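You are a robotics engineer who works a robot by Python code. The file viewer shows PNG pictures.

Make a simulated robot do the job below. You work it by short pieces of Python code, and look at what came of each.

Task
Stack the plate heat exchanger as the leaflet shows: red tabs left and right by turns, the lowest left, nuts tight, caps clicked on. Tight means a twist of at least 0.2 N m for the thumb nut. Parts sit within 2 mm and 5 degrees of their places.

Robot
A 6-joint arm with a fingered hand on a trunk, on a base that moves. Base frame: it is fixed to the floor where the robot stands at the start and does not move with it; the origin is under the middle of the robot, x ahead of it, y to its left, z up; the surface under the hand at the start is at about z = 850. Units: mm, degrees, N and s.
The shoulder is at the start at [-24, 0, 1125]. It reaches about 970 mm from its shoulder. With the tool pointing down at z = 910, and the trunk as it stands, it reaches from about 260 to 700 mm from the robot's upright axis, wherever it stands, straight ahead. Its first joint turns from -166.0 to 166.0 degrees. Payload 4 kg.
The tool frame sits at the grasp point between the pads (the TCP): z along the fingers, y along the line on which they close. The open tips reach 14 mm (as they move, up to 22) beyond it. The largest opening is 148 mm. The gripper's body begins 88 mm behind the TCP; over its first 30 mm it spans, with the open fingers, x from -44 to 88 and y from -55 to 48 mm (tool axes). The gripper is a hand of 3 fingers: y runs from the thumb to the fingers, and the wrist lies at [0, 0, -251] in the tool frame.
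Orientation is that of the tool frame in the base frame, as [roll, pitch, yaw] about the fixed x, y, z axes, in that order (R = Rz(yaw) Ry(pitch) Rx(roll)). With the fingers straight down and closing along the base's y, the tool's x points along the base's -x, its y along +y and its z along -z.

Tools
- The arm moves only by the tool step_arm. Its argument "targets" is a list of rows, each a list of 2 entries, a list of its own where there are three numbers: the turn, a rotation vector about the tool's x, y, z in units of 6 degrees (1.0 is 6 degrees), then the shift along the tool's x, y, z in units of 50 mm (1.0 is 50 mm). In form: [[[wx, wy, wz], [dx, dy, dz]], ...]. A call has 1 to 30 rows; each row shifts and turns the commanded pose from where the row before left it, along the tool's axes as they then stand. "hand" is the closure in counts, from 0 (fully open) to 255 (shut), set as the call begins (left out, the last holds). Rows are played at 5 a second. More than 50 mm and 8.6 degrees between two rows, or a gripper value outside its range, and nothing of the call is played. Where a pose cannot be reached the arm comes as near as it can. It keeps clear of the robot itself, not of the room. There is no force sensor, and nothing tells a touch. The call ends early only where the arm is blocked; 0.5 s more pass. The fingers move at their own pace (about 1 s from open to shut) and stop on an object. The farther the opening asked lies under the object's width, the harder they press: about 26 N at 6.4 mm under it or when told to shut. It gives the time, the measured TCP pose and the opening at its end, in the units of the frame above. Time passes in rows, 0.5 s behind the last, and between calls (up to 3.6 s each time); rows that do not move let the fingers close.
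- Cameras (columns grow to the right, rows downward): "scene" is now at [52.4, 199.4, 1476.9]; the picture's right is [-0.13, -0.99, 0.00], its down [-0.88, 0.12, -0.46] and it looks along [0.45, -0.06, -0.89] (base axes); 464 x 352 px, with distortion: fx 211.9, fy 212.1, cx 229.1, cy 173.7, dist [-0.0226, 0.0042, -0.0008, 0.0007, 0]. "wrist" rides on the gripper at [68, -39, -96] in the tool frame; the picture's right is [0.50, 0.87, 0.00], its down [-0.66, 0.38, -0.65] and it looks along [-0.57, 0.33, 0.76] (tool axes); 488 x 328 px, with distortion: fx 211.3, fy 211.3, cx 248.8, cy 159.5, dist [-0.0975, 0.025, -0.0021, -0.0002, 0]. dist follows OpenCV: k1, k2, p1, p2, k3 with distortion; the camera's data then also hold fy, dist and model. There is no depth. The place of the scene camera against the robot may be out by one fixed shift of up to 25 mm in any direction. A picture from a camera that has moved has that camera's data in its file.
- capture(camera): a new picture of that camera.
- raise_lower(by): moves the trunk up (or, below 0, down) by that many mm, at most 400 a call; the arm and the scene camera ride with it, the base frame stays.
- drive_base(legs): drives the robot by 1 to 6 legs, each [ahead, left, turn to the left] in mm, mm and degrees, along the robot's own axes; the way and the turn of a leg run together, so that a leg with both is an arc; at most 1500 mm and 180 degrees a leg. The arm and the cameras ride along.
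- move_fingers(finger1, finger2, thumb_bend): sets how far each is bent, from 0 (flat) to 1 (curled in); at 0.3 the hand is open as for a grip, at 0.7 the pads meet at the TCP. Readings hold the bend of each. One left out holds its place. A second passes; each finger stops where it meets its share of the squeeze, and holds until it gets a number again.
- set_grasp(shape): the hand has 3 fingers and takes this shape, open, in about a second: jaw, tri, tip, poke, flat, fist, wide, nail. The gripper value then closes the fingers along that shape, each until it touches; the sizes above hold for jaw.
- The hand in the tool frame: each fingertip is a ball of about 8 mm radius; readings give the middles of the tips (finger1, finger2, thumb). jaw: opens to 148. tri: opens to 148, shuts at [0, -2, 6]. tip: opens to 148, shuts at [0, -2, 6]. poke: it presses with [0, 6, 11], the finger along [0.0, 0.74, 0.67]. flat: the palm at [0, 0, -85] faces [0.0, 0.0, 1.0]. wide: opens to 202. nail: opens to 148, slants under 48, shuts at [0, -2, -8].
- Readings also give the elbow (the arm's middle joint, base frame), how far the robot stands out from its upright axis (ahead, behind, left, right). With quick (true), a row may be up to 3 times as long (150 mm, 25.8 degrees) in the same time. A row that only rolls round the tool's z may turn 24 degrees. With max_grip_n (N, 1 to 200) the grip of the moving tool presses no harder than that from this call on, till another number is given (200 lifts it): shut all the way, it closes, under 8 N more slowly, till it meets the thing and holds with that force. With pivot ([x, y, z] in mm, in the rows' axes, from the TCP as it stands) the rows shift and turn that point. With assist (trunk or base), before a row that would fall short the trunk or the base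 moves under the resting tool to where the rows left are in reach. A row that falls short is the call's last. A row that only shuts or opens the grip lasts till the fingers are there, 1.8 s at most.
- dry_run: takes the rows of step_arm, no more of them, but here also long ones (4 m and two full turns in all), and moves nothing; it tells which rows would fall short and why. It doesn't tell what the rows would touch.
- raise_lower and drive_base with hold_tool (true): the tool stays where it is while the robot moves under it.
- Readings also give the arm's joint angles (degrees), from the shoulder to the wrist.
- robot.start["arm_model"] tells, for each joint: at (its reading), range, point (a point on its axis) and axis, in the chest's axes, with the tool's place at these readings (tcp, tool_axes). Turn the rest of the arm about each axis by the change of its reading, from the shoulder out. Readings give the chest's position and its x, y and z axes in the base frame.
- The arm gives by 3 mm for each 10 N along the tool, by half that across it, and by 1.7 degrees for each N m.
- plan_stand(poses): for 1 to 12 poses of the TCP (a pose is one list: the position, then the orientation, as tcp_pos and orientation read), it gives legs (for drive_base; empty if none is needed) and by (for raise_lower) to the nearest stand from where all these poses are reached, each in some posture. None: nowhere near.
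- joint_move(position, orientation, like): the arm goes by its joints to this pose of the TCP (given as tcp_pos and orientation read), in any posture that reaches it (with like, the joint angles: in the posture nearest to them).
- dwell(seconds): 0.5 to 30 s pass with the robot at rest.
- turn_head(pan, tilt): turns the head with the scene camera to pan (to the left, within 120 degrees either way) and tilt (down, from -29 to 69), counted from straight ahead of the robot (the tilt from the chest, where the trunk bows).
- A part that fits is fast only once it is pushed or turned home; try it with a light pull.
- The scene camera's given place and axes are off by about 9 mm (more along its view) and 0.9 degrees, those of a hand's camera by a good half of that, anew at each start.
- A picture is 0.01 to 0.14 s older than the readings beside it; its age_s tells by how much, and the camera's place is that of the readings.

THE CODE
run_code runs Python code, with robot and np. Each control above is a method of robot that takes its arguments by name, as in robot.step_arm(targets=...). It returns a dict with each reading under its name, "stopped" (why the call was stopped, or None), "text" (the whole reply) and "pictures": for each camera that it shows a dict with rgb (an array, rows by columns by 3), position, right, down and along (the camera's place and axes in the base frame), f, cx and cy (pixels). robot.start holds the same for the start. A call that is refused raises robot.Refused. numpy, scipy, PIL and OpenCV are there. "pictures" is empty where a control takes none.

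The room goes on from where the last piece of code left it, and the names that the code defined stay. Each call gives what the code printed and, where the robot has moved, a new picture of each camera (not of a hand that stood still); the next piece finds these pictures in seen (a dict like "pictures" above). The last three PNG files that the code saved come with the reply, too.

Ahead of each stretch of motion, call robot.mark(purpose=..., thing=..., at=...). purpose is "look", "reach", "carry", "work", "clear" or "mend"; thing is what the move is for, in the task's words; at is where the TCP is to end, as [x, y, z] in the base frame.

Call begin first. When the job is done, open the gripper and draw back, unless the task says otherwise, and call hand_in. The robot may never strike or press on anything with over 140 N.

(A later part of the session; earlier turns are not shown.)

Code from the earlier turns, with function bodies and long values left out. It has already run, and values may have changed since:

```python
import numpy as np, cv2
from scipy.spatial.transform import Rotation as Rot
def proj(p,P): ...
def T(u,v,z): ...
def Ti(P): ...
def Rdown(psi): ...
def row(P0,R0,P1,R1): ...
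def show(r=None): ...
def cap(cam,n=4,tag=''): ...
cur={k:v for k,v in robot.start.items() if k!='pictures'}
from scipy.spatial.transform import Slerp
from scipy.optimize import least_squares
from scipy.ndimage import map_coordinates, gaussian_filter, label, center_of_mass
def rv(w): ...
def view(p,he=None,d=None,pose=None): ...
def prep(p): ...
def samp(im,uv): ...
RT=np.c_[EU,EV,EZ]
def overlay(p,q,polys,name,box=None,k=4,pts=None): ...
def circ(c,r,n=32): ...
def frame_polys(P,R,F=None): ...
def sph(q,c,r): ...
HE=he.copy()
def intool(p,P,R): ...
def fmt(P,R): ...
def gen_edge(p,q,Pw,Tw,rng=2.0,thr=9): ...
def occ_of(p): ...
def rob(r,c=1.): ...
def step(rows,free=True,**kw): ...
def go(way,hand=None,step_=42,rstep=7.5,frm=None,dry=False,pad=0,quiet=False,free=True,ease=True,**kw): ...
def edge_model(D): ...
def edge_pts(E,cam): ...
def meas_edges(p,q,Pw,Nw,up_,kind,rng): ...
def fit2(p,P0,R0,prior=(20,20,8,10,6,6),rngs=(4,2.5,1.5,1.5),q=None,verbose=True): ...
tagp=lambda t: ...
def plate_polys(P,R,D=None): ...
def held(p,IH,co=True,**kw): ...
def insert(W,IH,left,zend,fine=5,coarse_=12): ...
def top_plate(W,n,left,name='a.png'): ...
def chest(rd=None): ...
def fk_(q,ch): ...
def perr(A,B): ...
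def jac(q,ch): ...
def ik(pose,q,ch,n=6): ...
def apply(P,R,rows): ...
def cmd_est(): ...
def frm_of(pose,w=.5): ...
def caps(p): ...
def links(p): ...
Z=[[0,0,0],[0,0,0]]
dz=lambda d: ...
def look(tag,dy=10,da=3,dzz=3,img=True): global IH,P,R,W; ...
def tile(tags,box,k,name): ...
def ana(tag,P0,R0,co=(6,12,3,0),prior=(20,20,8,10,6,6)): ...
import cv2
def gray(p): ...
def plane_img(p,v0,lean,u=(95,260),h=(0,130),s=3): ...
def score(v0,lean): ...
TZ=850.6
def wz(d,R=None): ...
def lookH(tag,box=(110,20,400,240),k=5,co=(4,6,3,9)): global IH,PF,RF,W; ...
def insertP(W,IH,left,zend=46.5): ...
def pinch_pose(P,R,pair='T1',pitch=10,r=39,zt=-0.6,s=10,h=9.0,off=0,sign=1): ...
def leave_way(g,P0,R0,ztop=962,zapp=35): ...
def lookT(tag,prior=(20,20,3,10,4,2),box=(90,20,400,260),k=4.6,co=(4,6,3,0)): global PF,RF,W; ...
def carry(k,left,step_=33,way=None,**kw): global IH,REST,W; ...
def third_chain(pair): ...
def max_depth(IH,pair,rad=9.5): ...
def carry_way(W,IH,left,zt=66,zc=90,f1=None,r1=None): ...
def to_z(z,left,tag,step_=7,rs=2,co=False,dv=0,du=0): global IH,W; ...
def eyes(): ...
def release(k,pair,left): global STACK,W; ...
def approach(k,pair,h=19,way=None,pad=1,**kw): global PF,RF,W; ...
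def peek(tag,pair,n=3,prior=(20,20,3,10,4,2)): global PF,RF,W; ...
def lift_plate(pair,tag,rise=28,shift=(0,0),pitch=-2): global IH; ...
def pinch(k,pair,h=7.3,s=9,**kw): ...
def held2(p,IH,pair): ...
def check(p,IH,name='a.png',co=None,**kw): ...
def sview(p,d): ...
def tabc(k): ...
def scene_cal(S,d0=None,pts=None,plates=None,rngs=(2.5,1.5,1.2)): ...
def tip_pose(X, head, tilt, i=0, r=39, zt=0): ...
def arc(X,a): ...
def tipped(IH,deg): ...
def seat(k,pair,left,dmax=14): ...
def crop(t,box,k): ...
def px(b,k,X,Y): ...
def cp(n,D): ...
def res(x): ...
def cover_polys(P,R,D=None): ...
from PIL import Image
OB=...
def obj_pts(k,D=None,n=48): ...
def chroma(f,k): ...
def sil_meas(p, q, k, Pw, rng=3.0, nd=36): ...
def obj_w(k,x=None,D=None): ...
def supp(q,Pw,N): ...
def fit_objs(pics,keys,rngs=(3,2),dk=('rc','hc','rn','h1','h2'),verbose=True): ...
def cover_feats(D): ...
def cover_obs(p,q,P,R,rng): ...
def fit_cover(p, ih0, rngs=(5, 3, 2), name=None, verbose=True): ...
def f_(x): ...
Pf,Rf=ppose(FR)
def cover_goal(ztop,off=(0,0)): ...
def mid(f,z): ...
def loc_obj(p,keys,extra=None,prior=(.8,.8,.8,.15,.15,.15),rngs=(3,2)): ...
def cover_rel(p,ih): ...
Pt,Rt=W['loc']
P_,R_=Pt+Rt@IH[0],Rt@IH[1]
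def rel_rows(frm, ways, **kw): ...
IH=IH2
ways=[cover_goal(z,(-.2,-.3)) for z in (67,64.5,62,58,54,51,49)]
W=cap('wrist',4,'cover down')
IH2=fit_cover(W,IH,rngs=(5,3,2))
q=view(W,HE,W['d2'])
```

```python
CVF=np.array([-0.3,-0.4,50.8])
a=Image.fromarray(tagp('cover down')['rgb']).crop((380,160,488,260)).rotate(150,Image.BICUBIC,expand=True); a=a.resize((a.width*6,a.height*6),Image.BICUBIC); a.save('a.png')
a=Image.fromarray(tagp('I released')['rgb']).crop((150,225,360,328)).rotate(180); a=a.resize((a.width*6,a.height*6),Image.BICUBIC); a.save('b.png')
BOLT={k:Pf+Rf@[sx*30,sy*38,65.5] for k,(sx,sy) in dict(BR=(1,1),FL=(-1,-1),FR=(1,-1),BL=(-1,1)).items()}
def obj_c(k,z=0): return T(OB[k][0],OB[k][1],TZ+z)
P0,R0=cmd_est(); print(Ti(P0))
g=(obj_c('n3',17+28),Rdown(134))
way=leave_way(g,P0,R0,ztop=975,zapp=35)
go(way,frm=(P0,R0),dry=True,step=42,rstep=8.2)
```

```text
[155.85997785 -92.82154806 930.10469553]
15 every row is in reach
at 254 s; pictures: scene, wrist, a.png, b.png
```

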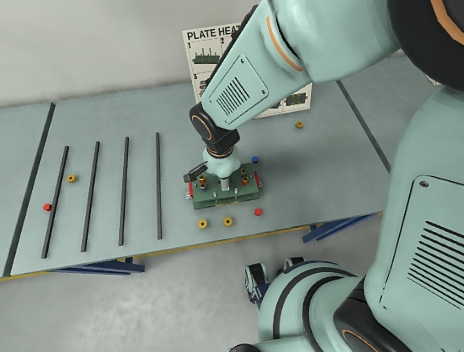

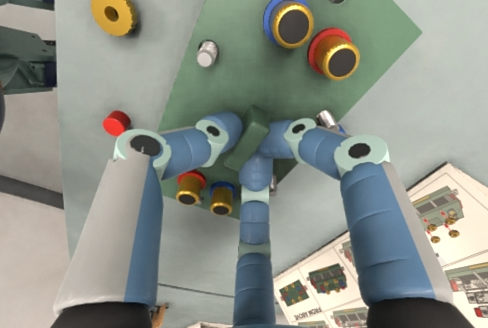

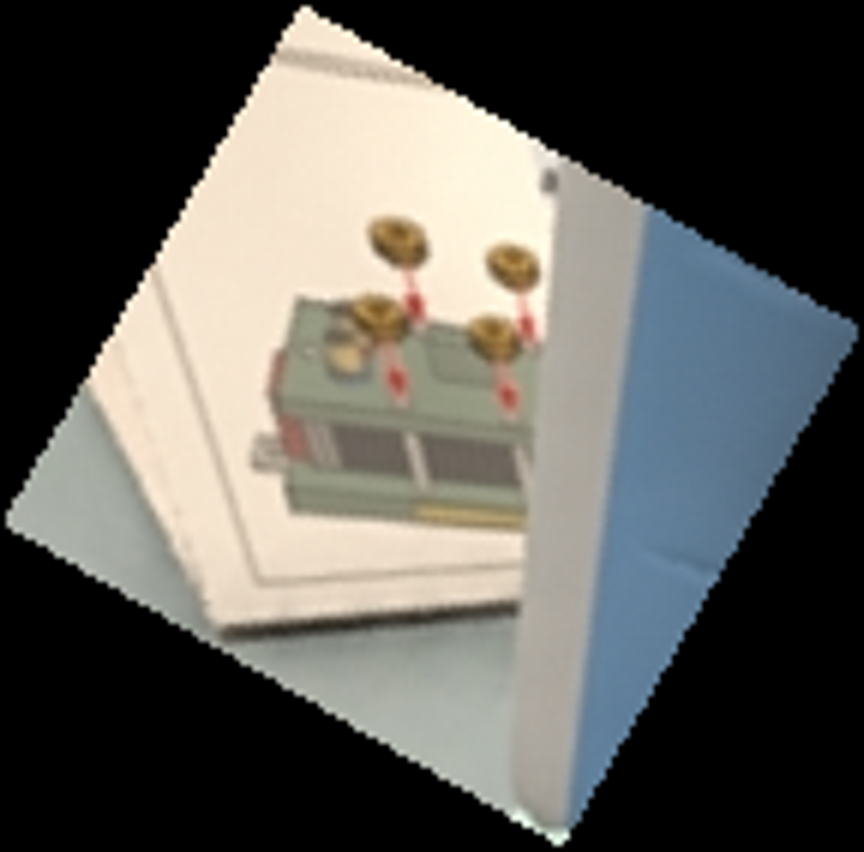

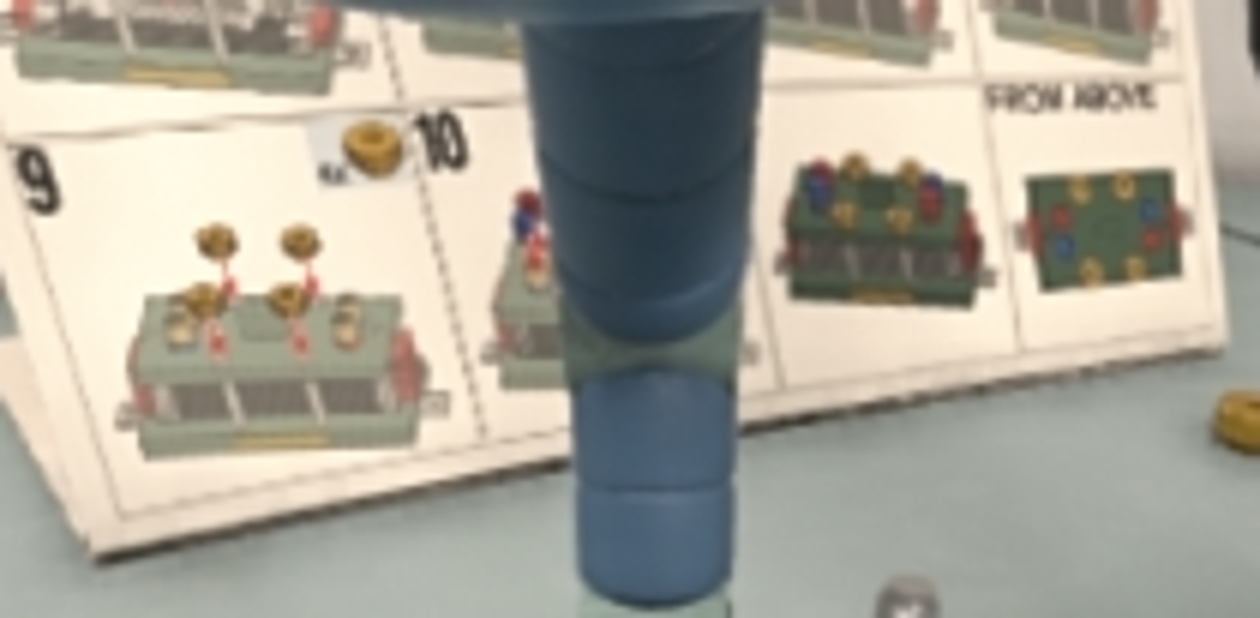

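```python
robot.mark(purpose='clear',thing='cover',at=way[1][0].tolist())
step([Z],free=False,hand=186); show()
W=cap('wrist',3,'cover released'); links(W); links(tagp('cover down')); IH3=fit_cover(W,IH2,rngs=(5,3,2)); loc_obj(W,['n2','r1']); cover_rel(W,IH3)
robot.mark(purpose='reach',thing='thumb nut',at=g[0].tolist())
go(way,frm=cmd_est(),step=42,rstep=8.2,pad=0)
W=cap('wrist',4,'pre n3'); q=view(W); overlay(W,q,[obj_w(k) for k in OB],'o.png',k=3); links(W)
```

```text
t 255.4 stopped None tcp [440.7, 19.5, 930.6] uvz [156.6 -92.1 930.6] ori [179.8, 0.1, 127.0] w 41.2 jaw bend [0.6, 0.6, 0.59] 
 tips [[25.2, 14.5, 6.5], [-24.4, 14.4, 4.6], [0.1, -27.1, 6.0]] 
 q [-30.3, 16.8, 0.0, 124.7, -7.8, 32.1, 36.0] base [295.4, -328.7, 36.5] chest [251.5, -360.2, 1128.8]
cover released [('F', 90, 43.4, -12.8), ('F', 291, 54.9, -43.2), ('T', 92, 38.3, -16.8), ('T', 536, 55.8, -45.8)]
cover down [('F', 78, 28.8, -15.9), ('F', 234, 45.5, -42.0), ('T', 81, 26.3, -16.3), ('T', 449, 46.8, -43.2)]
cover in tool [ 1.11 -4.64 15.23] rot [ 0.56  0.06 -0.3 ] sd [0.04 0.04 0.07 0.08 0.05 0.04] {'edge': (46, 0.12), 'port': (64, 0.15), 'hole': (18, 1.09)}
loc d [-0.29  0.52  0.26  0.07  0.06  0.27] sd [0.28 0.36 0.57 0.14 0.14 0.1 ] [('n2', 18), ('r1', 14)]
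cover in frame [-0.31 -0.22 51.14] rot [-0.38 -0.    0.03] holes [[-0.3, -0.3, -24.1], [-0.3, -0.3, -24.6], [-0.3, -0.3, -24.1], [-0.3, -0.3, -24.6]]
t 259.0 stopped None tcp [782.3, -105.3, 896.5] uvz [461.9 105.6 896.5] ori [-179.9, 0.1, -136.2] w 40.6 jaw bend [0.59, 0.59, 0.59] 
 tips [[25.2, 14.5, 6.5], [-23.3, 14.4, 5.7], [0.1, -27.1, 6.0]] 
 q [11.3, 37.1, 0.0, 90.9, 1.9, 44.5, -110.1] base [295.4, -328.7, 36.5] chest [251.4, -360.3, 1128.8]
 err uvz [-0.11 -0.59  0.9 ] rot [-0.   -0.14 -0.2 ]
pre n3 [('F', 109, 43.7, -12.2), ('F', 331, 54.1, -45.0), ('T', 104, 38.2, -16.8)]
at 259 s; pictures: scene, wrist, o.png
```

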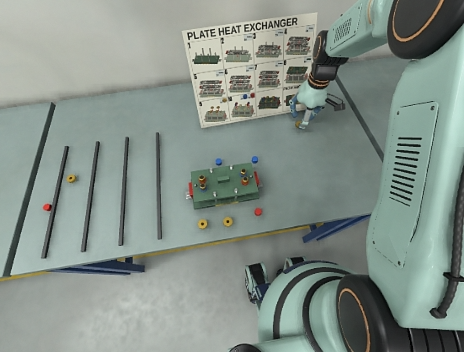

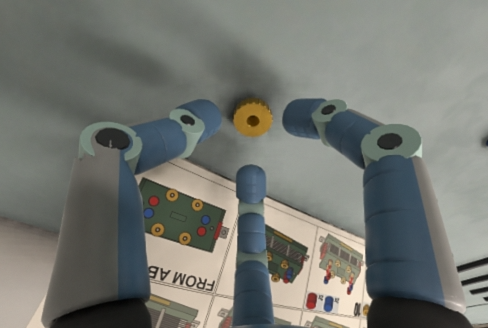

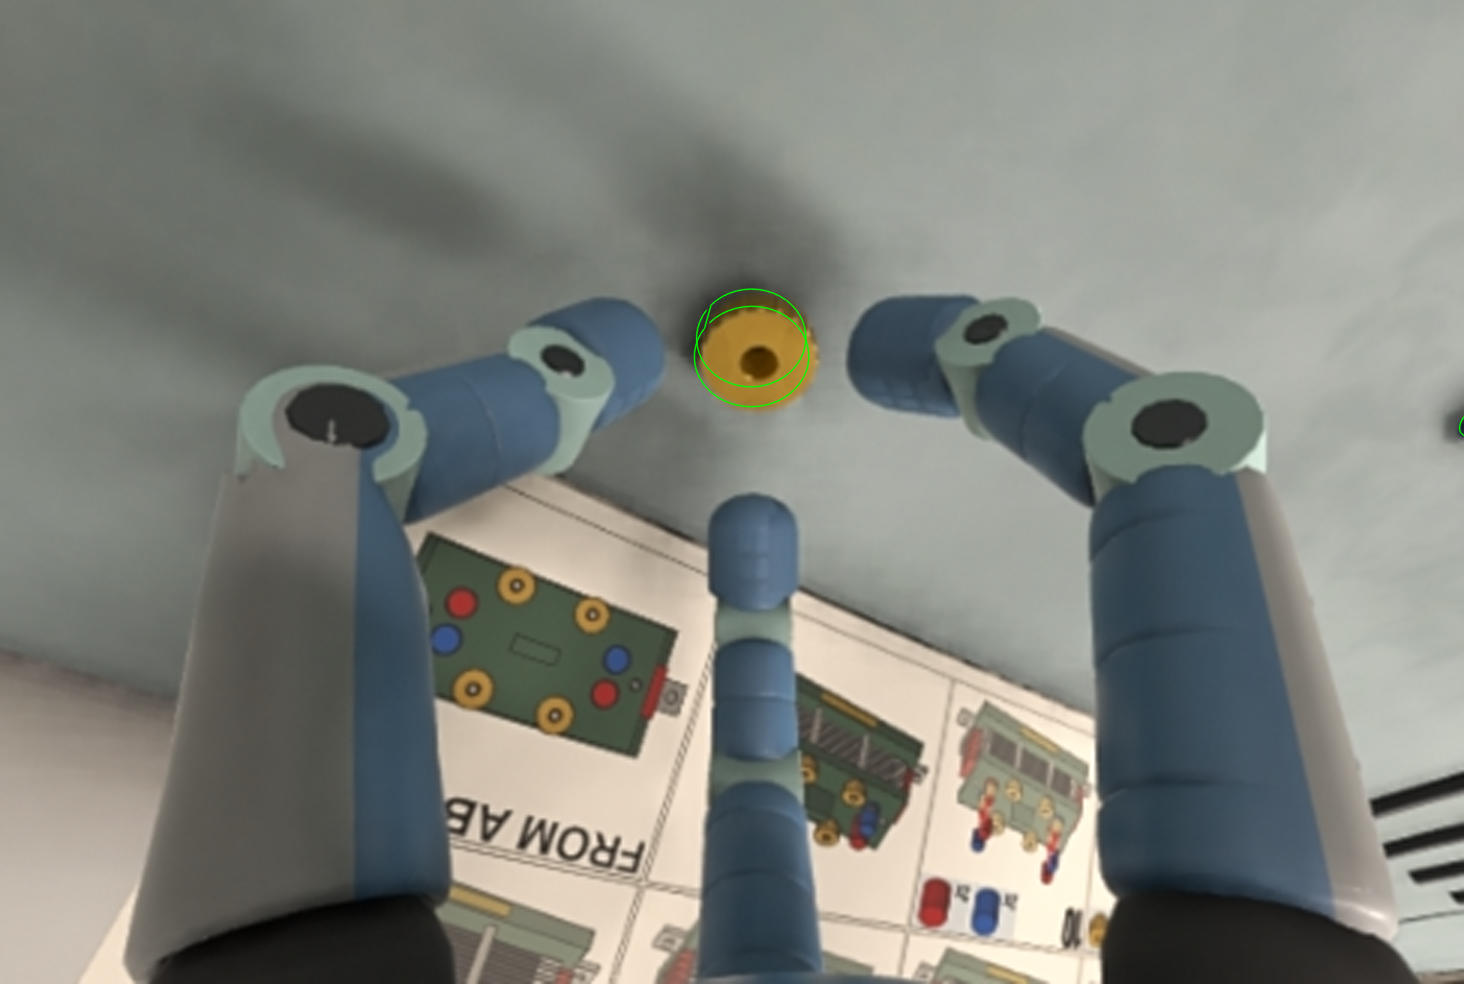

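```python
def fit_one(p,k,rngs=(5,3,2),d=None):
    q=view(p,HE,d); x=np.array(OB[k],float)
    for g_ in rngs:
        N,h,X=sil_meas(p,q,k,obj_w(k,x),g_)
        s=least_squares(lambda y:np.r_[rob((supp(q,obj_w(k,y[:2]),N)-h+y[2])/.3),y[2]/.3],np.r_[x,0]); x=s.x[:2]
    print(k,x.round(2),'was',np.round(OB[k],2),'n',len(h),'bias',s.x[2].round(2)); return x,X
x,X=fit_one(W,'n3'); 
c=T(x[0],x[1],TZ)
overlay(W,q,[circ(c+[0,0,14],13.3),circ(c+[0,0,5],13.3),circ(c+[0,0,14],4)],'o.png',box=(223,88,283,148),k=14,pts=X)
overlay(W,q,[],'o2.png',box=(223,88,283,148),k=14)
```

```text
n3 [460.   106.19] was [461.97 106.2 ] n 36 bias 0.23
at 259 s; pictures: o.png, o2.png
```

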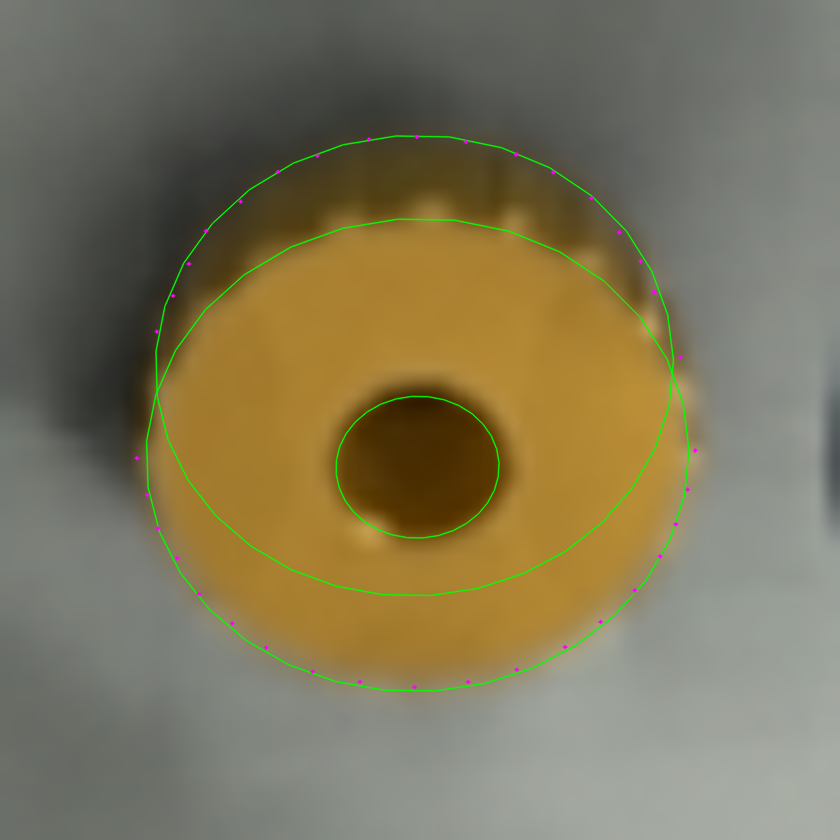

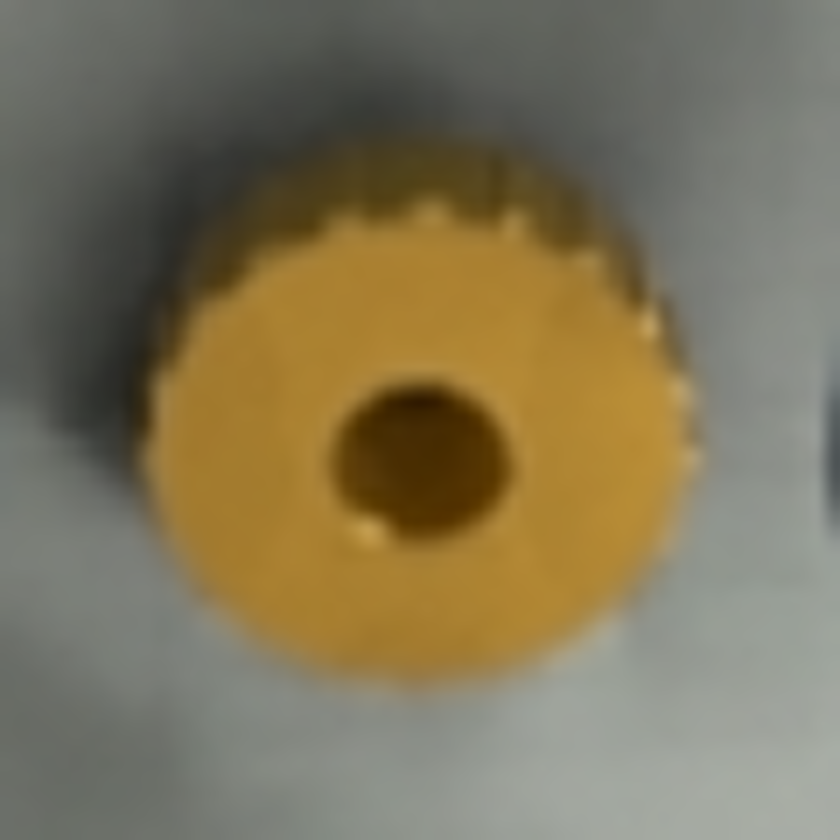

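```python
OB['n3']=list(x)
Pg=obj_c('n3',17.2); Rg=Rdown(134); P0,R0=cmd_est(); print(Ti(P0),Ti(W['tcp'][0]))
robot.mark(purpose='reach',thing='thumb nut',at=Pg.tolist())
go([(Pg+[0,0,12],Rg),(Pg,Rg)],frm=(P0,R0),step=14)
W=cap('wrist',4,'at n3'); x,X=fit_one(W,'n3'); q=view(W); c=T(x[0],x[1],TZ)
print('nut in tool',intool(W,c+[0,0,14],np.eye(3))[0].round(2))
overlay(W,q,[circ(c+[0,0,14],13.3),circ(c+[0,0,5],13.3),circ(c+[0,0,14],4.4)],'o.png',box=(170,80,340,210),k=6,pts=X)
```

```text
[461.98631539 106.16155994 895.66919909] [461.77320482 105.63812571 895.82201936]
t 260.0 stopped None tcp [782.2, -103.3, 867.1] uvz [460.2 106.7 867.1] ori [-179.9, 0.1, -136.2] w 40.6 jaw bend [0.59, 0.59, 0.59] 
 tips [[25.2, 14.5, 6.5], [-23.3, 14.4, 5.7], [0.1, -27.1, 6.0]] 
 q [10.9, 39.9, 0.0, 90.9, 1.9, 41.6, -109.8] base [295.4, -328.7, 36.5] chest [251.4, -360.2, 1128.8]
 err uvz [ 0.2   0.54 -0.7 ] rot [-0.   -0.14 -0.2 ]
n3 [461.19 106.97] was [460.   106.19] n 27 bias 0.4
nut in tool [ 0.4  -1.22  2.96]
at 260 s; pictures: scene, wrist, o.png
```

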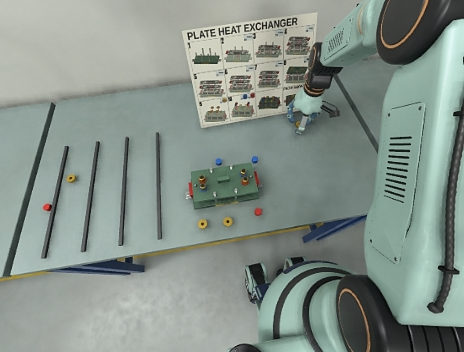

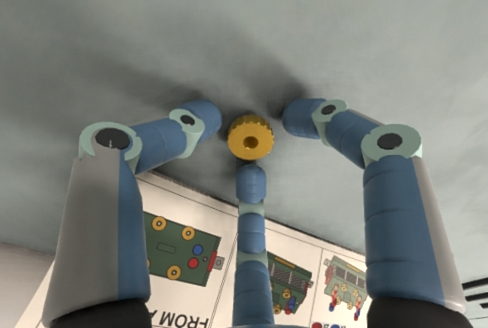

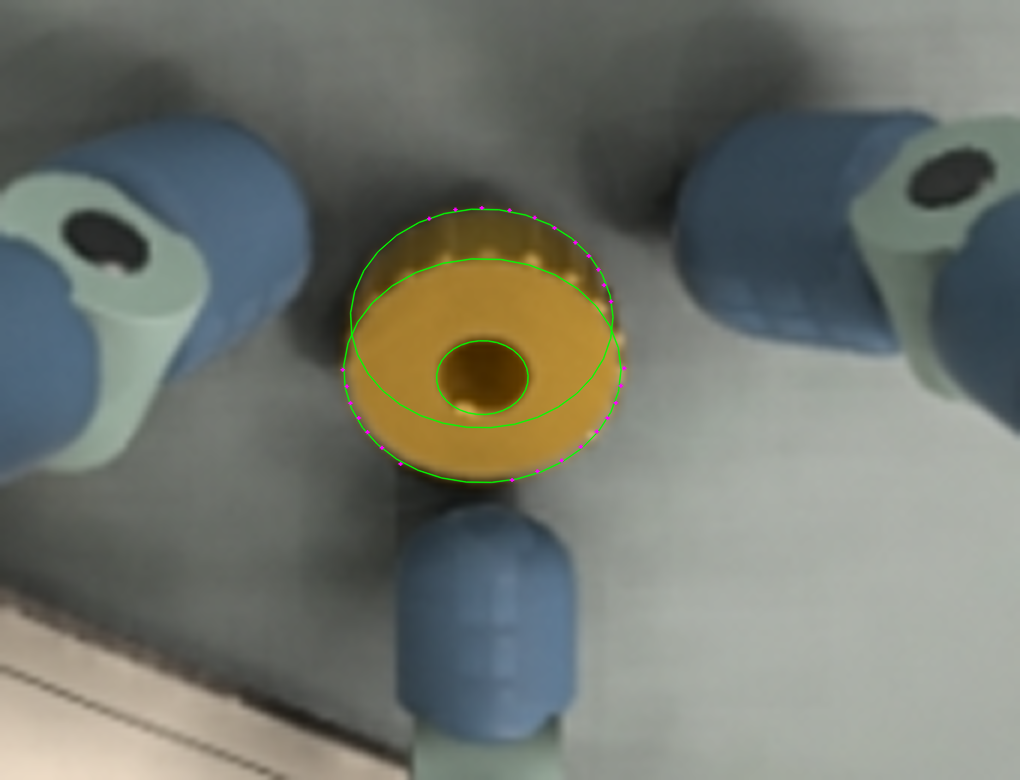

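```python
step([Z],hand=255); show()
W=cap('wrist',3,'grip n3'); links(W)
robot.mark(purpose='carry',thing='thumb nut',at=(Pg+[0,0,20]).tolist())
step([wz(6),wz(14)]); show()
W=cap('wrist',4,'lift n3'); links(W)
tile(['grip n3','lift n3'],(190,80,320,200),6,'t.png')
```

```text
t 261.3 stopped None tcp [782.3, -103.3, 867.1] uvz [460.3 106.8 867.1] ori [-179.9, 0.1, -136.2] w 20.1 jaw bend [0.66, 0.65, 0.65] 
 tips [[14.4, 6.5, 4.8], [-15.5, 9.3, 5.7], [-0.4, -16.7, 5.3]] 
 q [10.9, 39.9, 0.0, 90.9, 1.9, 41.6, -109.8] base [295.4, -328.7, 36.5] chest [251.5, -360.2, 1128.8]
grip n3 [('F', 97, 33.7, -11.1), ('F', 291, 47.5, -41.1), ('T', 92, 29.1, -16.5), ('T', 511, 49.1, -43.8)]
t 262.2 stopped None tcp [782.3, -105.0, 888.8] uvz [461.6 105.8 888.8] ori [-179.9, 0.1, -136.2] w 20.3 jaw bend [0.66, 0.65, 0.64] 
 tips [[14.4, 6.5, 4.8], [-15.7, 9.4, 5.5], [-0.4, -16.7, 5.3]] 
 q [11.1, 37.7, 0.0, 91.1, 1.9, 43.6, -109.8] base [295.4, -328.7, 36.5] chest [251.6, -360.2, 1128.8]
lift n3 [('F', 100, 33.2, -10.6), ('F', 288, 47.4, -40.8), ('F', 1443, 36.7, -33.3), ('T', 92, 28.6, -16.5)]
at 262 s; pictures: scene, wrist, t.png
```

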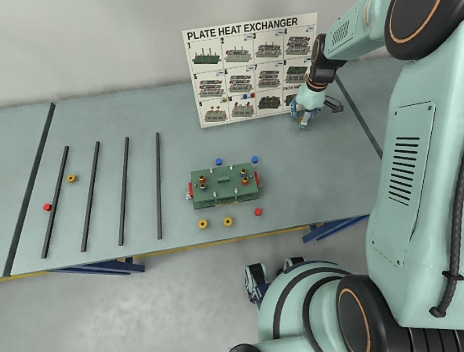

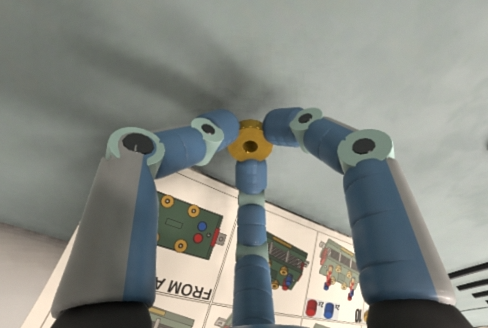

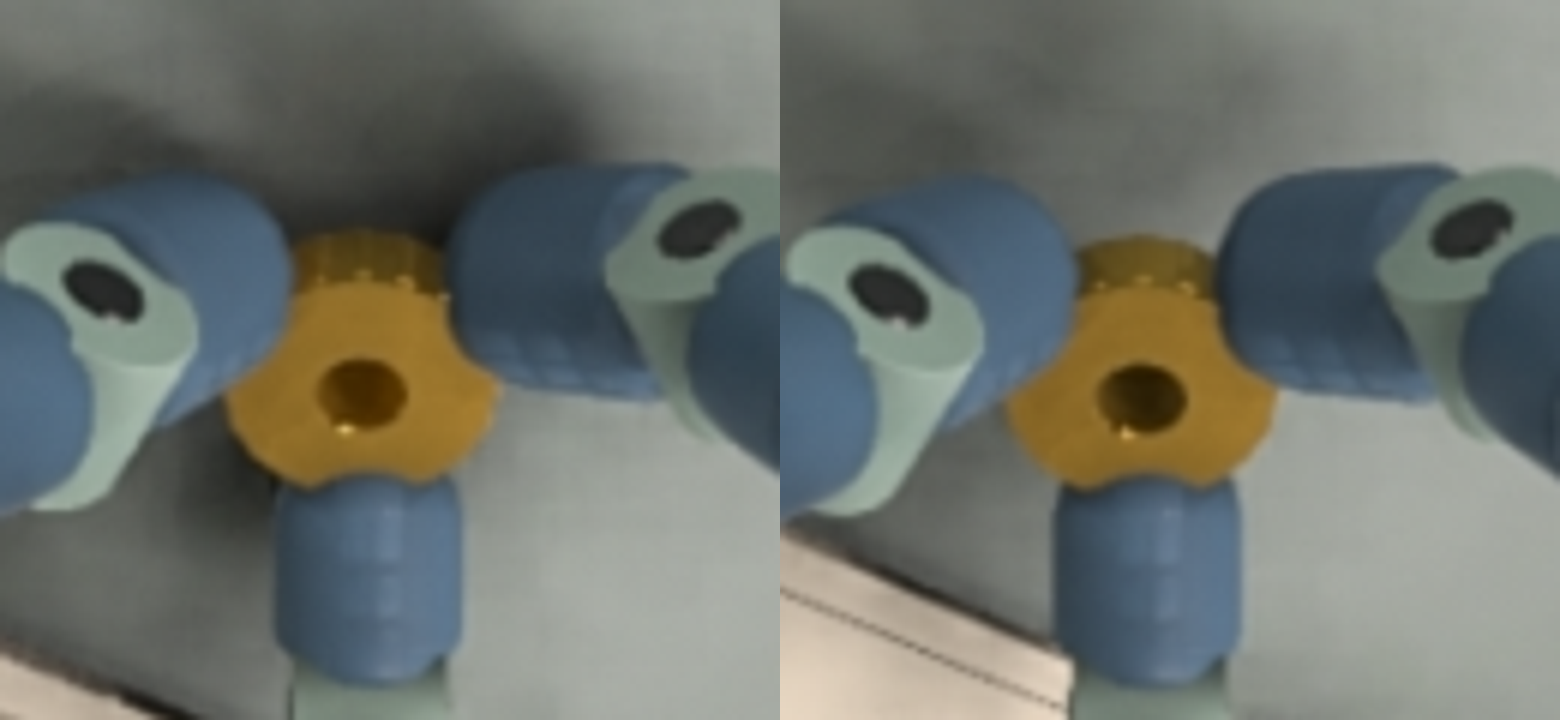

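```python
TQ=lambda p:view(p,HE,pose=(np.zeros(3),np.eye(3)))
def ring_edges(p,q,C,R,r,rng=2.,n=32,ch=None,sign=0,thr=8):
    # edge points along a circle (centre C, axes R) ; gradient of channel ch along the outward normal
    a=np.arange(n)*2*np.pi/n; E=np.c_[np.cos(a),np.sin(a),0*a]@R.T; uv=proj(q,C+E*r); t=proj(q,C+(E+.02*np.cross(R[:,2],E))*r)-uv; t/=np.linalg.norm(t,axis=1,keepdims=True)
    N=np.c_[-t[:,1],t[:,0]]; N*=np.sign(((uv-proj(q,C))*N).sum(1))[:,None]; s=np.arange(-rng-1.5,rng+1.51,.25); out=[]; prep(p)
    im=p['g'] if ch is None else ch
    for i in range(n):
        pts=uv[i]+s[:,None]*N[i]
        if pts.min()<1 or pts[:,0].max()>486 or pts[:,1].max()>326: continue
        g=np.gradient(gaussian_filter(samp(im,pts),1.5))*4; g=np.abs(g) if sign==0 else g*sign
        c=np.abs(s)<=rng; j=np.where(c)[0][g[c].argmax()]
        if abs(s[j])>rng-.2 or g[j]<thr: continue
        w=np.clip(g[j-3:j+4]-g[j]*.6,0,None); out.append((E[i],uv[i]+N[i]*(s[j-3:j+4]@w/w.sum()),N[i]))
    if not out: return np.zeros((0,3)),np.zeros((0,2)),np.zeros((0,2))
    return tuple(np.array(x) for x in zip(*out))
def nut_fit(p,C0,zsd=.01,name=None,hole=True,verbose=True):
    # top centre of the nut in the tool frame (axis taken along the tool)
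    q=TQ(p); C=np.array(C0,float); I3=np.eye(3); f=p['rgbf']; yel=np.minimum(f[...,0],f[...,1]*1.3)-f[...,2]; prep(p)
    for g_ in (4,2.5,1.5):
        E1,U1,N1=ring_edges(p,q,C,I3,4.4,g_,ch=f[...,0],sign=1) if hole else (np.zeros((0,3)),np.zeros((0,2)),np.zeros((0,2)))
        E2,U2,N2=ring_edges(p,q,C,I3,13.2,g_,n=72,ch=yel,sign=-1,thr=10)
        an=np.degrees(np.arctan2(E2[:,1],E2[:,0])); ok=np.abs((an-30+60)%120-60)>38; E2,U2,N2=E2[ok],U2[ok],N2[ok]
        def r_(x):
            return np.r_[rob(((proj(q,x[:3]+E1*x[3])-U1)*N1).sum(1)/.25),rob(((proj(q,x[:3]+E2*x[4])-U2)*N2).sum(1)/.4),(x[2]-C0[2])/zsd,(x[3]-4.4)/.2,(x[4]-13.2)/.2]
        s=least_squares(r_,np.r_[C,4.4,13.2]); C=s.x[:3]
    if verbose: print(p['tag'],'nut top in tool',s.x.round(2),len(U1),len(U2))
    if name: overlay(p,q,[circ(C,4.4),circ(C,13.2),circ(C+[0,0,9],13.2)],name,box=(205,100,295,190),k=10,pts=np.r_[U1,U2])
    return C
nut_fit(tagp('at n3'),[.4,-1.2,2.96]); nut_fit(tagp('grip n3'),[0,0,2.96]); nut_fit(tagp('grip n3'),[0,0,2.2]); NC=nut_fit(W,[0,0,2.2],name='o.png')
def tipc(rd=None):
    t=np.array((rd or cur)['fingertips']); A=2*(t[1:,:2]-t[0,:2]); b=(t[1:,:2]**2).sum(1)-(t[0,:2]**2).sum(); c=np.linalg.solve(A,b); return np.r_[c,t[:,2].mean(),np.linalg.norm(t[0,:2]-c)].round(2)
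print(tipc(),tipc(tagp('grip n3')['rd']),tipc(tagp('at n3')['rd']))
def nut_goal(b,zb,psi,NCx=None):
    # tool pose that puts the nut's underside zb above the bolt's end
    R=Rdown(psi); c=NC if NCx is None else NCx; return BOLT[b]+[0,0,zb+14]-R@c,R
g=nut_goal('BR',5,230); P0,R0=cmd_est(); print(Ti(g[0]))
sl=Slerp([0,1],Rot.from_matrix([R0,g[1]]))
way=[mid(.1,935),mid(.35,968),mid(.9,968),g]
go(way,frm=(P0,R0),dry=True,step=42,rstep=8.2)
```

```text
at n3 nut top in tool [ 0.81 -1.24  2.96  4.34 13.1 ] 32 27
grip n3 nut top in tool [-1.35 -0.23  2.96  4.28 13.12] 32 25
grip n3 nut top in tool [-0.86 -0.54  2.2   4.26 13.04] 32 25
lift n3 nut top in tool [-1.39 -0.24  2.2   4.25 13.01] 32 21
[-1.39  0.25  5.2  16.98] [-1.27  0.18  5.27 16.9 ] [ 0.98  0.74  6.07 27.86]
[185.67385266 -58.14591068 950.88478164]
13 every row is in reach
at 262 s; pictures: scene, wrist, o.png
```

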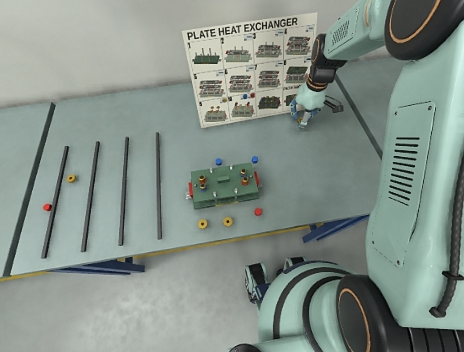

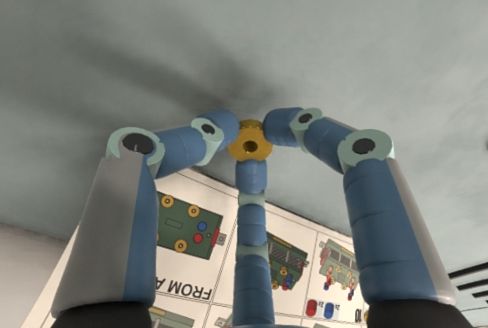

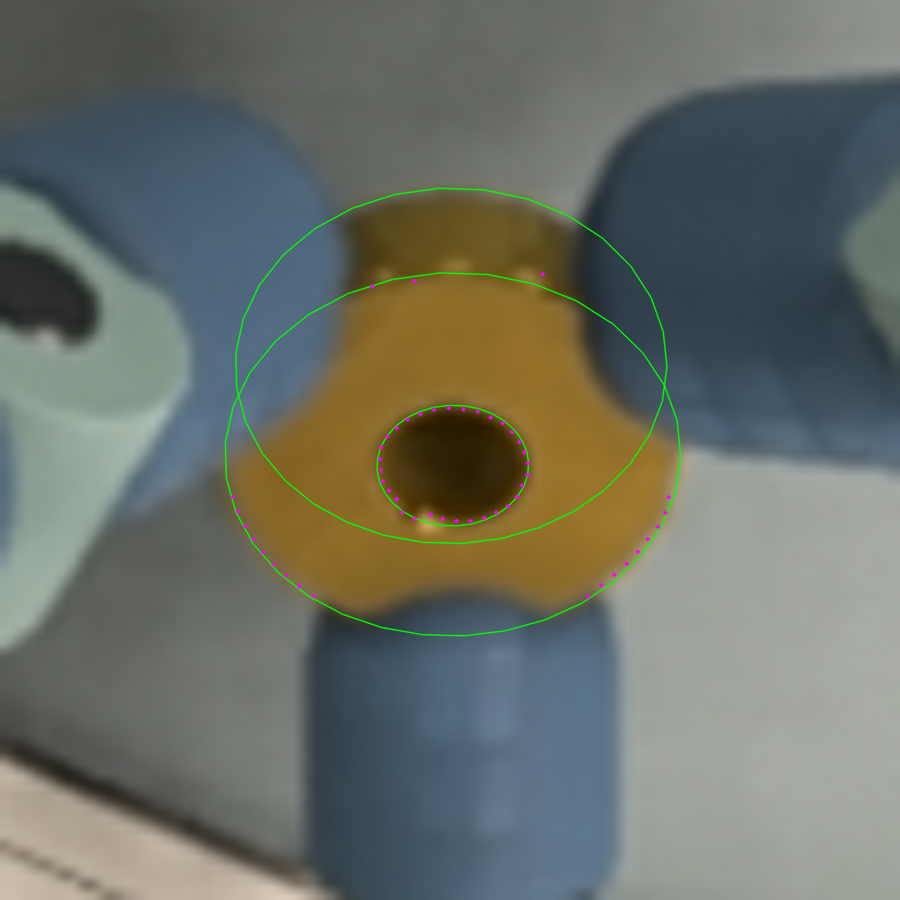

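```python
NC=np.array([-1.5,-0.1,2.4]); g=nut_goal('BR',4,230); sl=Slerp([0,1],Rot.from_matrix([R0,g[1]]))
way=[mid(.1,935),mid(.35,966),mid(.9,964),g]
robot.mark(purpose='carry',thing='thumb nut',at=g[0].tolist())
go(way,frm=(P0,R0),step=42,rstep=8.2,pad=1)
W=cap('wrist',4,'n3 over BR')
PCV,RCV=Pf+Rf@[-.3,-.3,51.0],Rf
view(W); ihc=fit_cover(W,intool(W,PCV,RCV),name='o.png'); nut_fit(W,NC); print(tipc())
```

```text
t 265.3 stopped None tcp [484.4, 16.9, 951.0] uvz [185.  -58.8 951. ] ori [-180.0, -0.3, -39.9] w 20.4 jaw bend [0.66, 0.64, 0.65] 
 tips [[14.0, 8.0, 5.1], [-15.7, 9.4, 5.5], [0.1, -15.7, 4.7]] 
 q [-24.5, 15.8, 0.0, 120.6, -5.6, 36.9, -165.0] base [295.4, -328.7, 36.5] chest [251.5, -360.2, 1128.8]
 err uvz [-0.77 -0.77  0.92] rot [-0.19 -0.23  0.1 ]
cover in tool [-37.88  29.58  35.64] rot [   0.73    0.66 -167.4 ] sd [0.07 0.12 0.16 0.14 0.14 0.07] {'edge': (52, 0.17), 'port': (33, 0.35), 'hole': (34, 0.25)}
n3 over BR nut top in tool [-2.09  0.11  2.4   4.28 13.35] 32 27
[-1.21  1.    5.1  16.75]
at 265 s; pictures: scene, wrist, o.png
```

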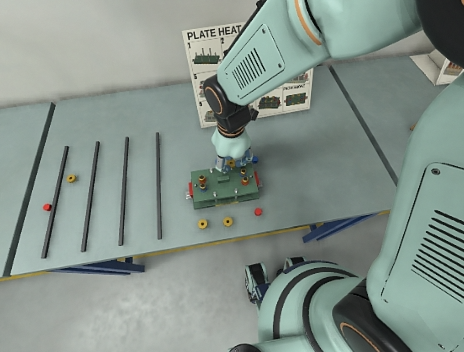

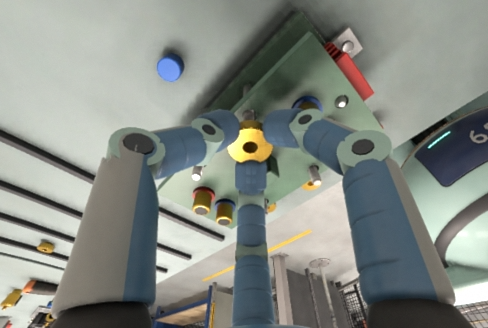

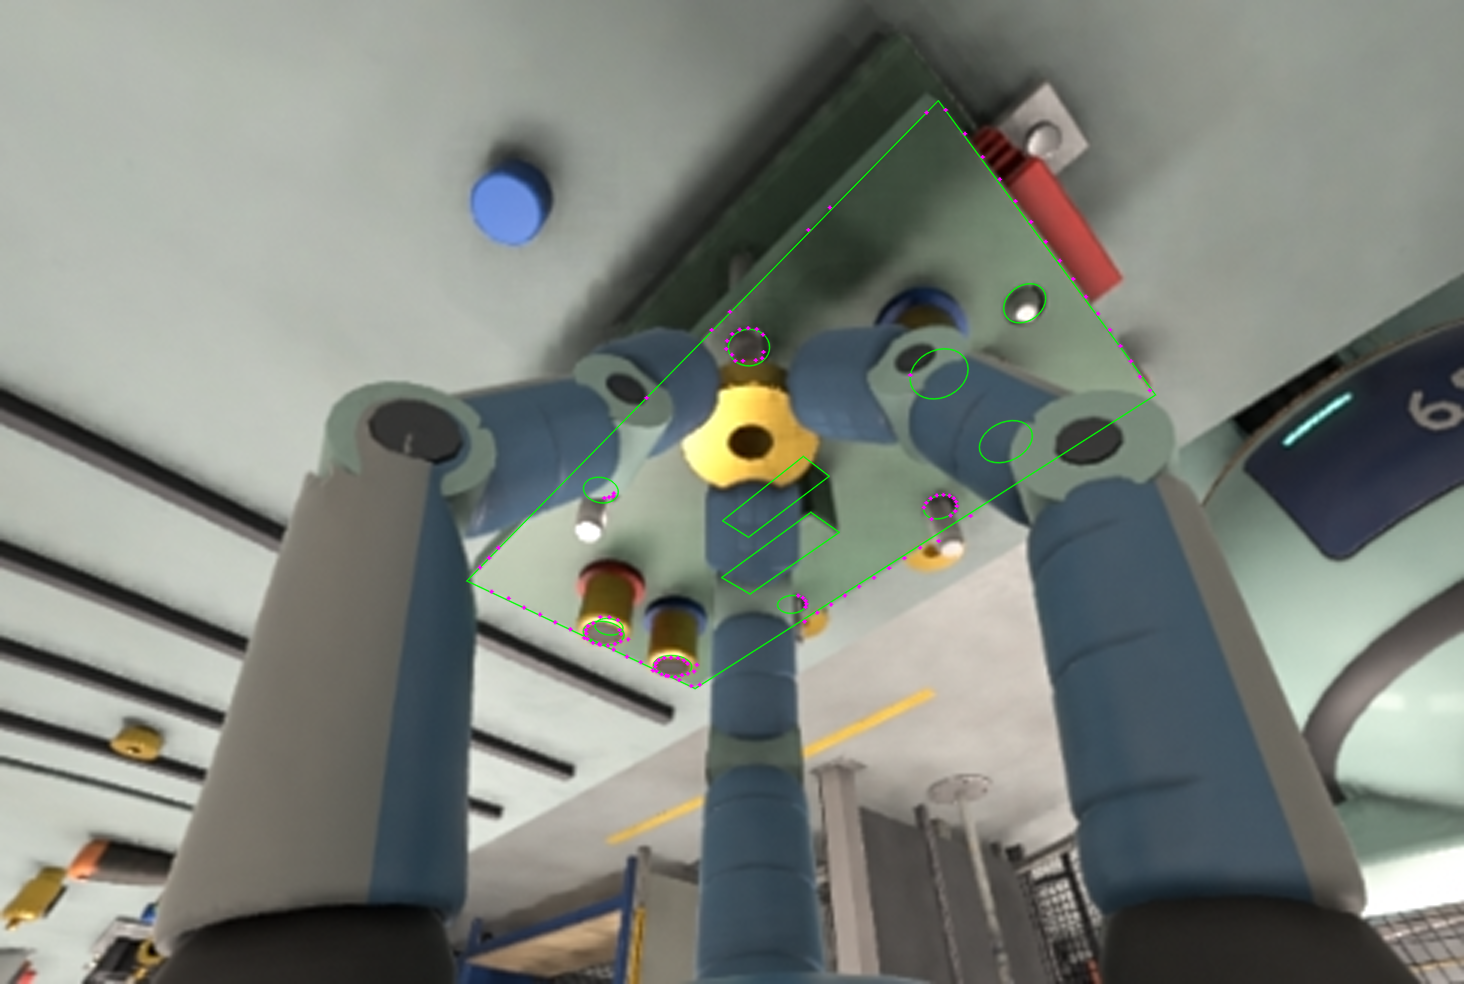

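```python
NUTON=[]; CAPON=[]
PORT={k:PCV+RCV@[sx*60,sy*13,20] for k,(sx,sy) in dict(BR=(1,1),FL=(-1,-1),FR=(1,-1),BL=(-1,1)).items()}
def finger_mask(p):
    # the three fingers, from their readings
    q=TQ(p); m=np.zeros((328,488),np.uint8); t=np.array(p['rd']['fingertips'],float)
    for tp,rad in zip(t,([.866,.5,0],[-.866,.5,0],[0,-1,0])):
        rad=np.array(rad); r=tp@rad; ch=[(tp,9.5),(rad*(r+13)+[0,0,-15],12),(rad*(47+(r-17)*.65)+[0,0,-43],15),(rad*45+[0,0,-85],17)]
        for (a,ra),(b,rb_) in zip(ch[:-1],ch[1:]):
            for f in np.linspace(0,1,8):
                uv=proj(q,sph(q,a+(b-a)*f,ra+(rb_-ra)*f)); uv=uv[uv.min(1)>-5000]
                if len(uv)>3: cv2.fillConvexPoly(m,cv2.convexHull(np.round(uv).astype(np.int32)),1)
    return m
def loc_cover(p,held=None,keys=(),rngs=(3,2,1.5),prior=(.8,.8,.8,.15,.15,.15),name=None,verbose=True):
    view(p); prep(p); d=np.zeros(6); fm=finger_mask(p); qt=TQ(p)
    if held is not None:
        uv=proj(qt,np.r_[circ(held[0],held[1]+1),circ(held[0]+[0,0,held[2]],held[1]+1)]); cv2.fillConvexPoly(fm,cv2.convexHull(np.round(uv).astype(np.int32)),1)
    for g_ in rngs:
        q=view(p,HE,d); c=RCV.T@(q['position']-PCV); F=[];Tn=[];Kd=[]
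        cyl=[((sx*60,sy*13),10.5 if k in CAPON else 8.6,23) for k,(sx,sy) in dict(BR=(1,1),FL=(-1,-1),FR=(1,-1),BL=(-1,1)).items()]+[((sx*30,sy*38),14 if k in NUTON else 4.3,15.5) for k,(sx,sy) in dict(BR=(1,1),FL=(-1,-1),FR=(1,-1),BL=(-1,1)).items()]+[((x_,0),7.5,22) for x_ in(-11,-4,4,11)]
        for s in(1,-1):
            if c[1]*s<48:
                for x_ in np.linspace(-89,89,40): F.append([x_,s*47.9,0]);Tn.append([1,0,0]);Kd.append('edge')
            if c[0]*s<92:
                for y_ in np.linspace(-45,45,20): F.append([s*92,y_,0]);Tn.append([0,1,0]);Kd.append('edge')
            else:
                for y_ in np.linspace(-45,45,20): F.append([s*92,y_,0]);Tn.append([0,1,0]);Kd.append('near')
            if c[1]*s>=48:
                for x_ in np.linspace(-89,89,40): F.append([x_,s*47.9,0]);Tn.append([1,0,0]);Kd.append('near')
        for k,(sx,sy) in dict(BR=(1,1),FL=(-1,-1),FR=(1,-1),BL=(-1,1)).items():
            for a in np.arange(16)*np.pi/8:
                e=np.array([np.cos(a),np.sin(a),0]); t=[-e[1],e[0],0]
                if k not in NUTON:
                    F.append(np.array([sx*30,sy*38,0])+e*4.88);Tn.append(t);Kd.append('hole')
                    F.append(RCV.T@(BOLT[k]-PCV)+e*3.0);Tn.append(t);Kd.append('bolt')
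                if k not in CAPON: F.append(np.array([sx*60,sy*13,20])+e*5.82);Tn.append(t);Kd.append('port')
        F=np.array(F,float);Tn=np.array(Tn,float);Kd=np.array(Kd); ok=np.ones(len(F),bool)
        for (cx_,cy_),r,h in cyl:
            own=(np.hypot(F[:,0]-cx_,F[:,1]-cy_)<r+1)&(F[:,2]>5)
            for z in np.linspace(1,h,10):
                t=(z-F[:,2])/(c[2]-F[:,2]); X=F+(c-F)*t[:,None]; ok&=~((t>0)&(np.hypot(X[:,0]-cx_,X[:,1]-cy_)<r+.4)&~own)
        Pw=PCV+F@RCV.T; uv=proj(q,Pw); ins=(uv.min(1)>2)&(uv[:,0]<485)&(uv[:,1]<325); ok&=ins
        ok[ok]&=fm[np.round(uv[ok,1]).astype(int),np.round(uv[ok,0]).astype(int)]==0
        i,U,N=gen_edge(p,q,Pw[ok],(Tn@RCV.T)[ok],g_); X=Pw[ok][i]; kd=Kd[ok][i]; sg=np.array([{'edge':.4,'near':.8,'hole':.5,'bolt':.5,'port':.4}[k] for k in kd])
        ob=[(k,)+sil_meas(p,q,k,obj_w(k),max(g_,2)) for k in keys]; ob=[o for o in ob if len(o[1])>=14]
        raw=lambda q:((proj(q,X)-U)*N).sum(1)
        def f(x):
            q=view(p,HE,x[:6]); r=[x[:6]/np.array(prior),x[6:]/.3,rob(raw(q)/sg,1 if g_<3 else 2.5)*.6]
            for j,(k,N_,h,X_) in enumerate(ob): r.append(rob((supp(q,obj_w(k),N_)-h+x[6+j])/.3)*2/np.sqrt(len(h)))
            return np.concatenate(r)
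        s=least_squares(f,np.r_[d,np.zeros(len(ob))]); d=s.x[:6]
    q=view(p,HE,d); r=raw(q); sd=np.sqrt(np.diag(np.linalg.inv(s.jac.T@s.jac)))[:6]
    if verbose: print(p['tag'],'loc d',d.round(2),'sd',sd.round(2),{str(k):(int((kd==k).sum()),round(float(np.median(np.abs(r[kd==k]))),2)) for k in set(kd)},[o[0] for o in ob])
    p['d3']=d; p['loc']=(p['tcp'][0]+d[:3],rv(d[3:])@p['tcp'][1])
    if name: overlay(p,q,cover_polys(PCV,RCV)+[circ(b,3) for b in BOLT.values()]+[obj_w(k) for k in keys],name,k=3,pts=U)
    return p['loc']
def nut_rel(p,b,C):
    Pt,Rt=p['loc']; x=Pt+Rt@(C+[0,0,14])-BOLT[b]; print('nut underside from bolt end (u,v,z)',(RT.T@x).round(2),'tilt',np.degrees(RT.T@Rt[:,2])[:2].round(2)); return x
loc_cover(W,held=(NC,13.3,9),keys=['b2'],name='o.png')
for z in (1.6,2.4,3.2):
    C=nut_fit(W,[-2,0,z]); nut_rel(W,'BR',C)
overlay(W,view(W,HE,W['d3']),[circ(BOLT['BR']-[0,0,14.5],4.9),circ(BOLT['BR']-[0,0,14.5],3.85),circ(BOLT['BR'],3.85)],'o2.png',box=(220,95,280,165),k=12)
```

```text
n3 over BR loc d [-0.5   0.14  0.16 -0.09  0.06 -0.04] sd [0.21 0.21 0.28 0.14 0.14 0.11] {'port': (27, 0.29), 'near': (8, 0.51), 'hole': (7, 0.54), 'bolt': (1, 0.54), 'edge': (34, 0.29)} []
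n3 over BR nut top in tool [-1.57 -0.21  1.6   4.24 13.26] 32 27
nut underside from bolt end (u,v,z) [-1.39 -1.28  5.36] tilt [ 0.29 -0.06]
n3 over BR nut top in tool [-2.09  0.11  2.4   4.28 13.35] 32 27
nut underside from bolt end (u,v,z) [-1.83 -1.72  4.56] tilt [ 0.29 -0.06]
n3 over BR nut top in tool [-2.62  0.44  3.2   4.31 13.45] 32 27
nut underside from bolt end (u,v,z) [-2.27 -2.16  3.76] tilt [ 0.29 -0.06]
at 265 s; pictures: o.png, o2.png
```

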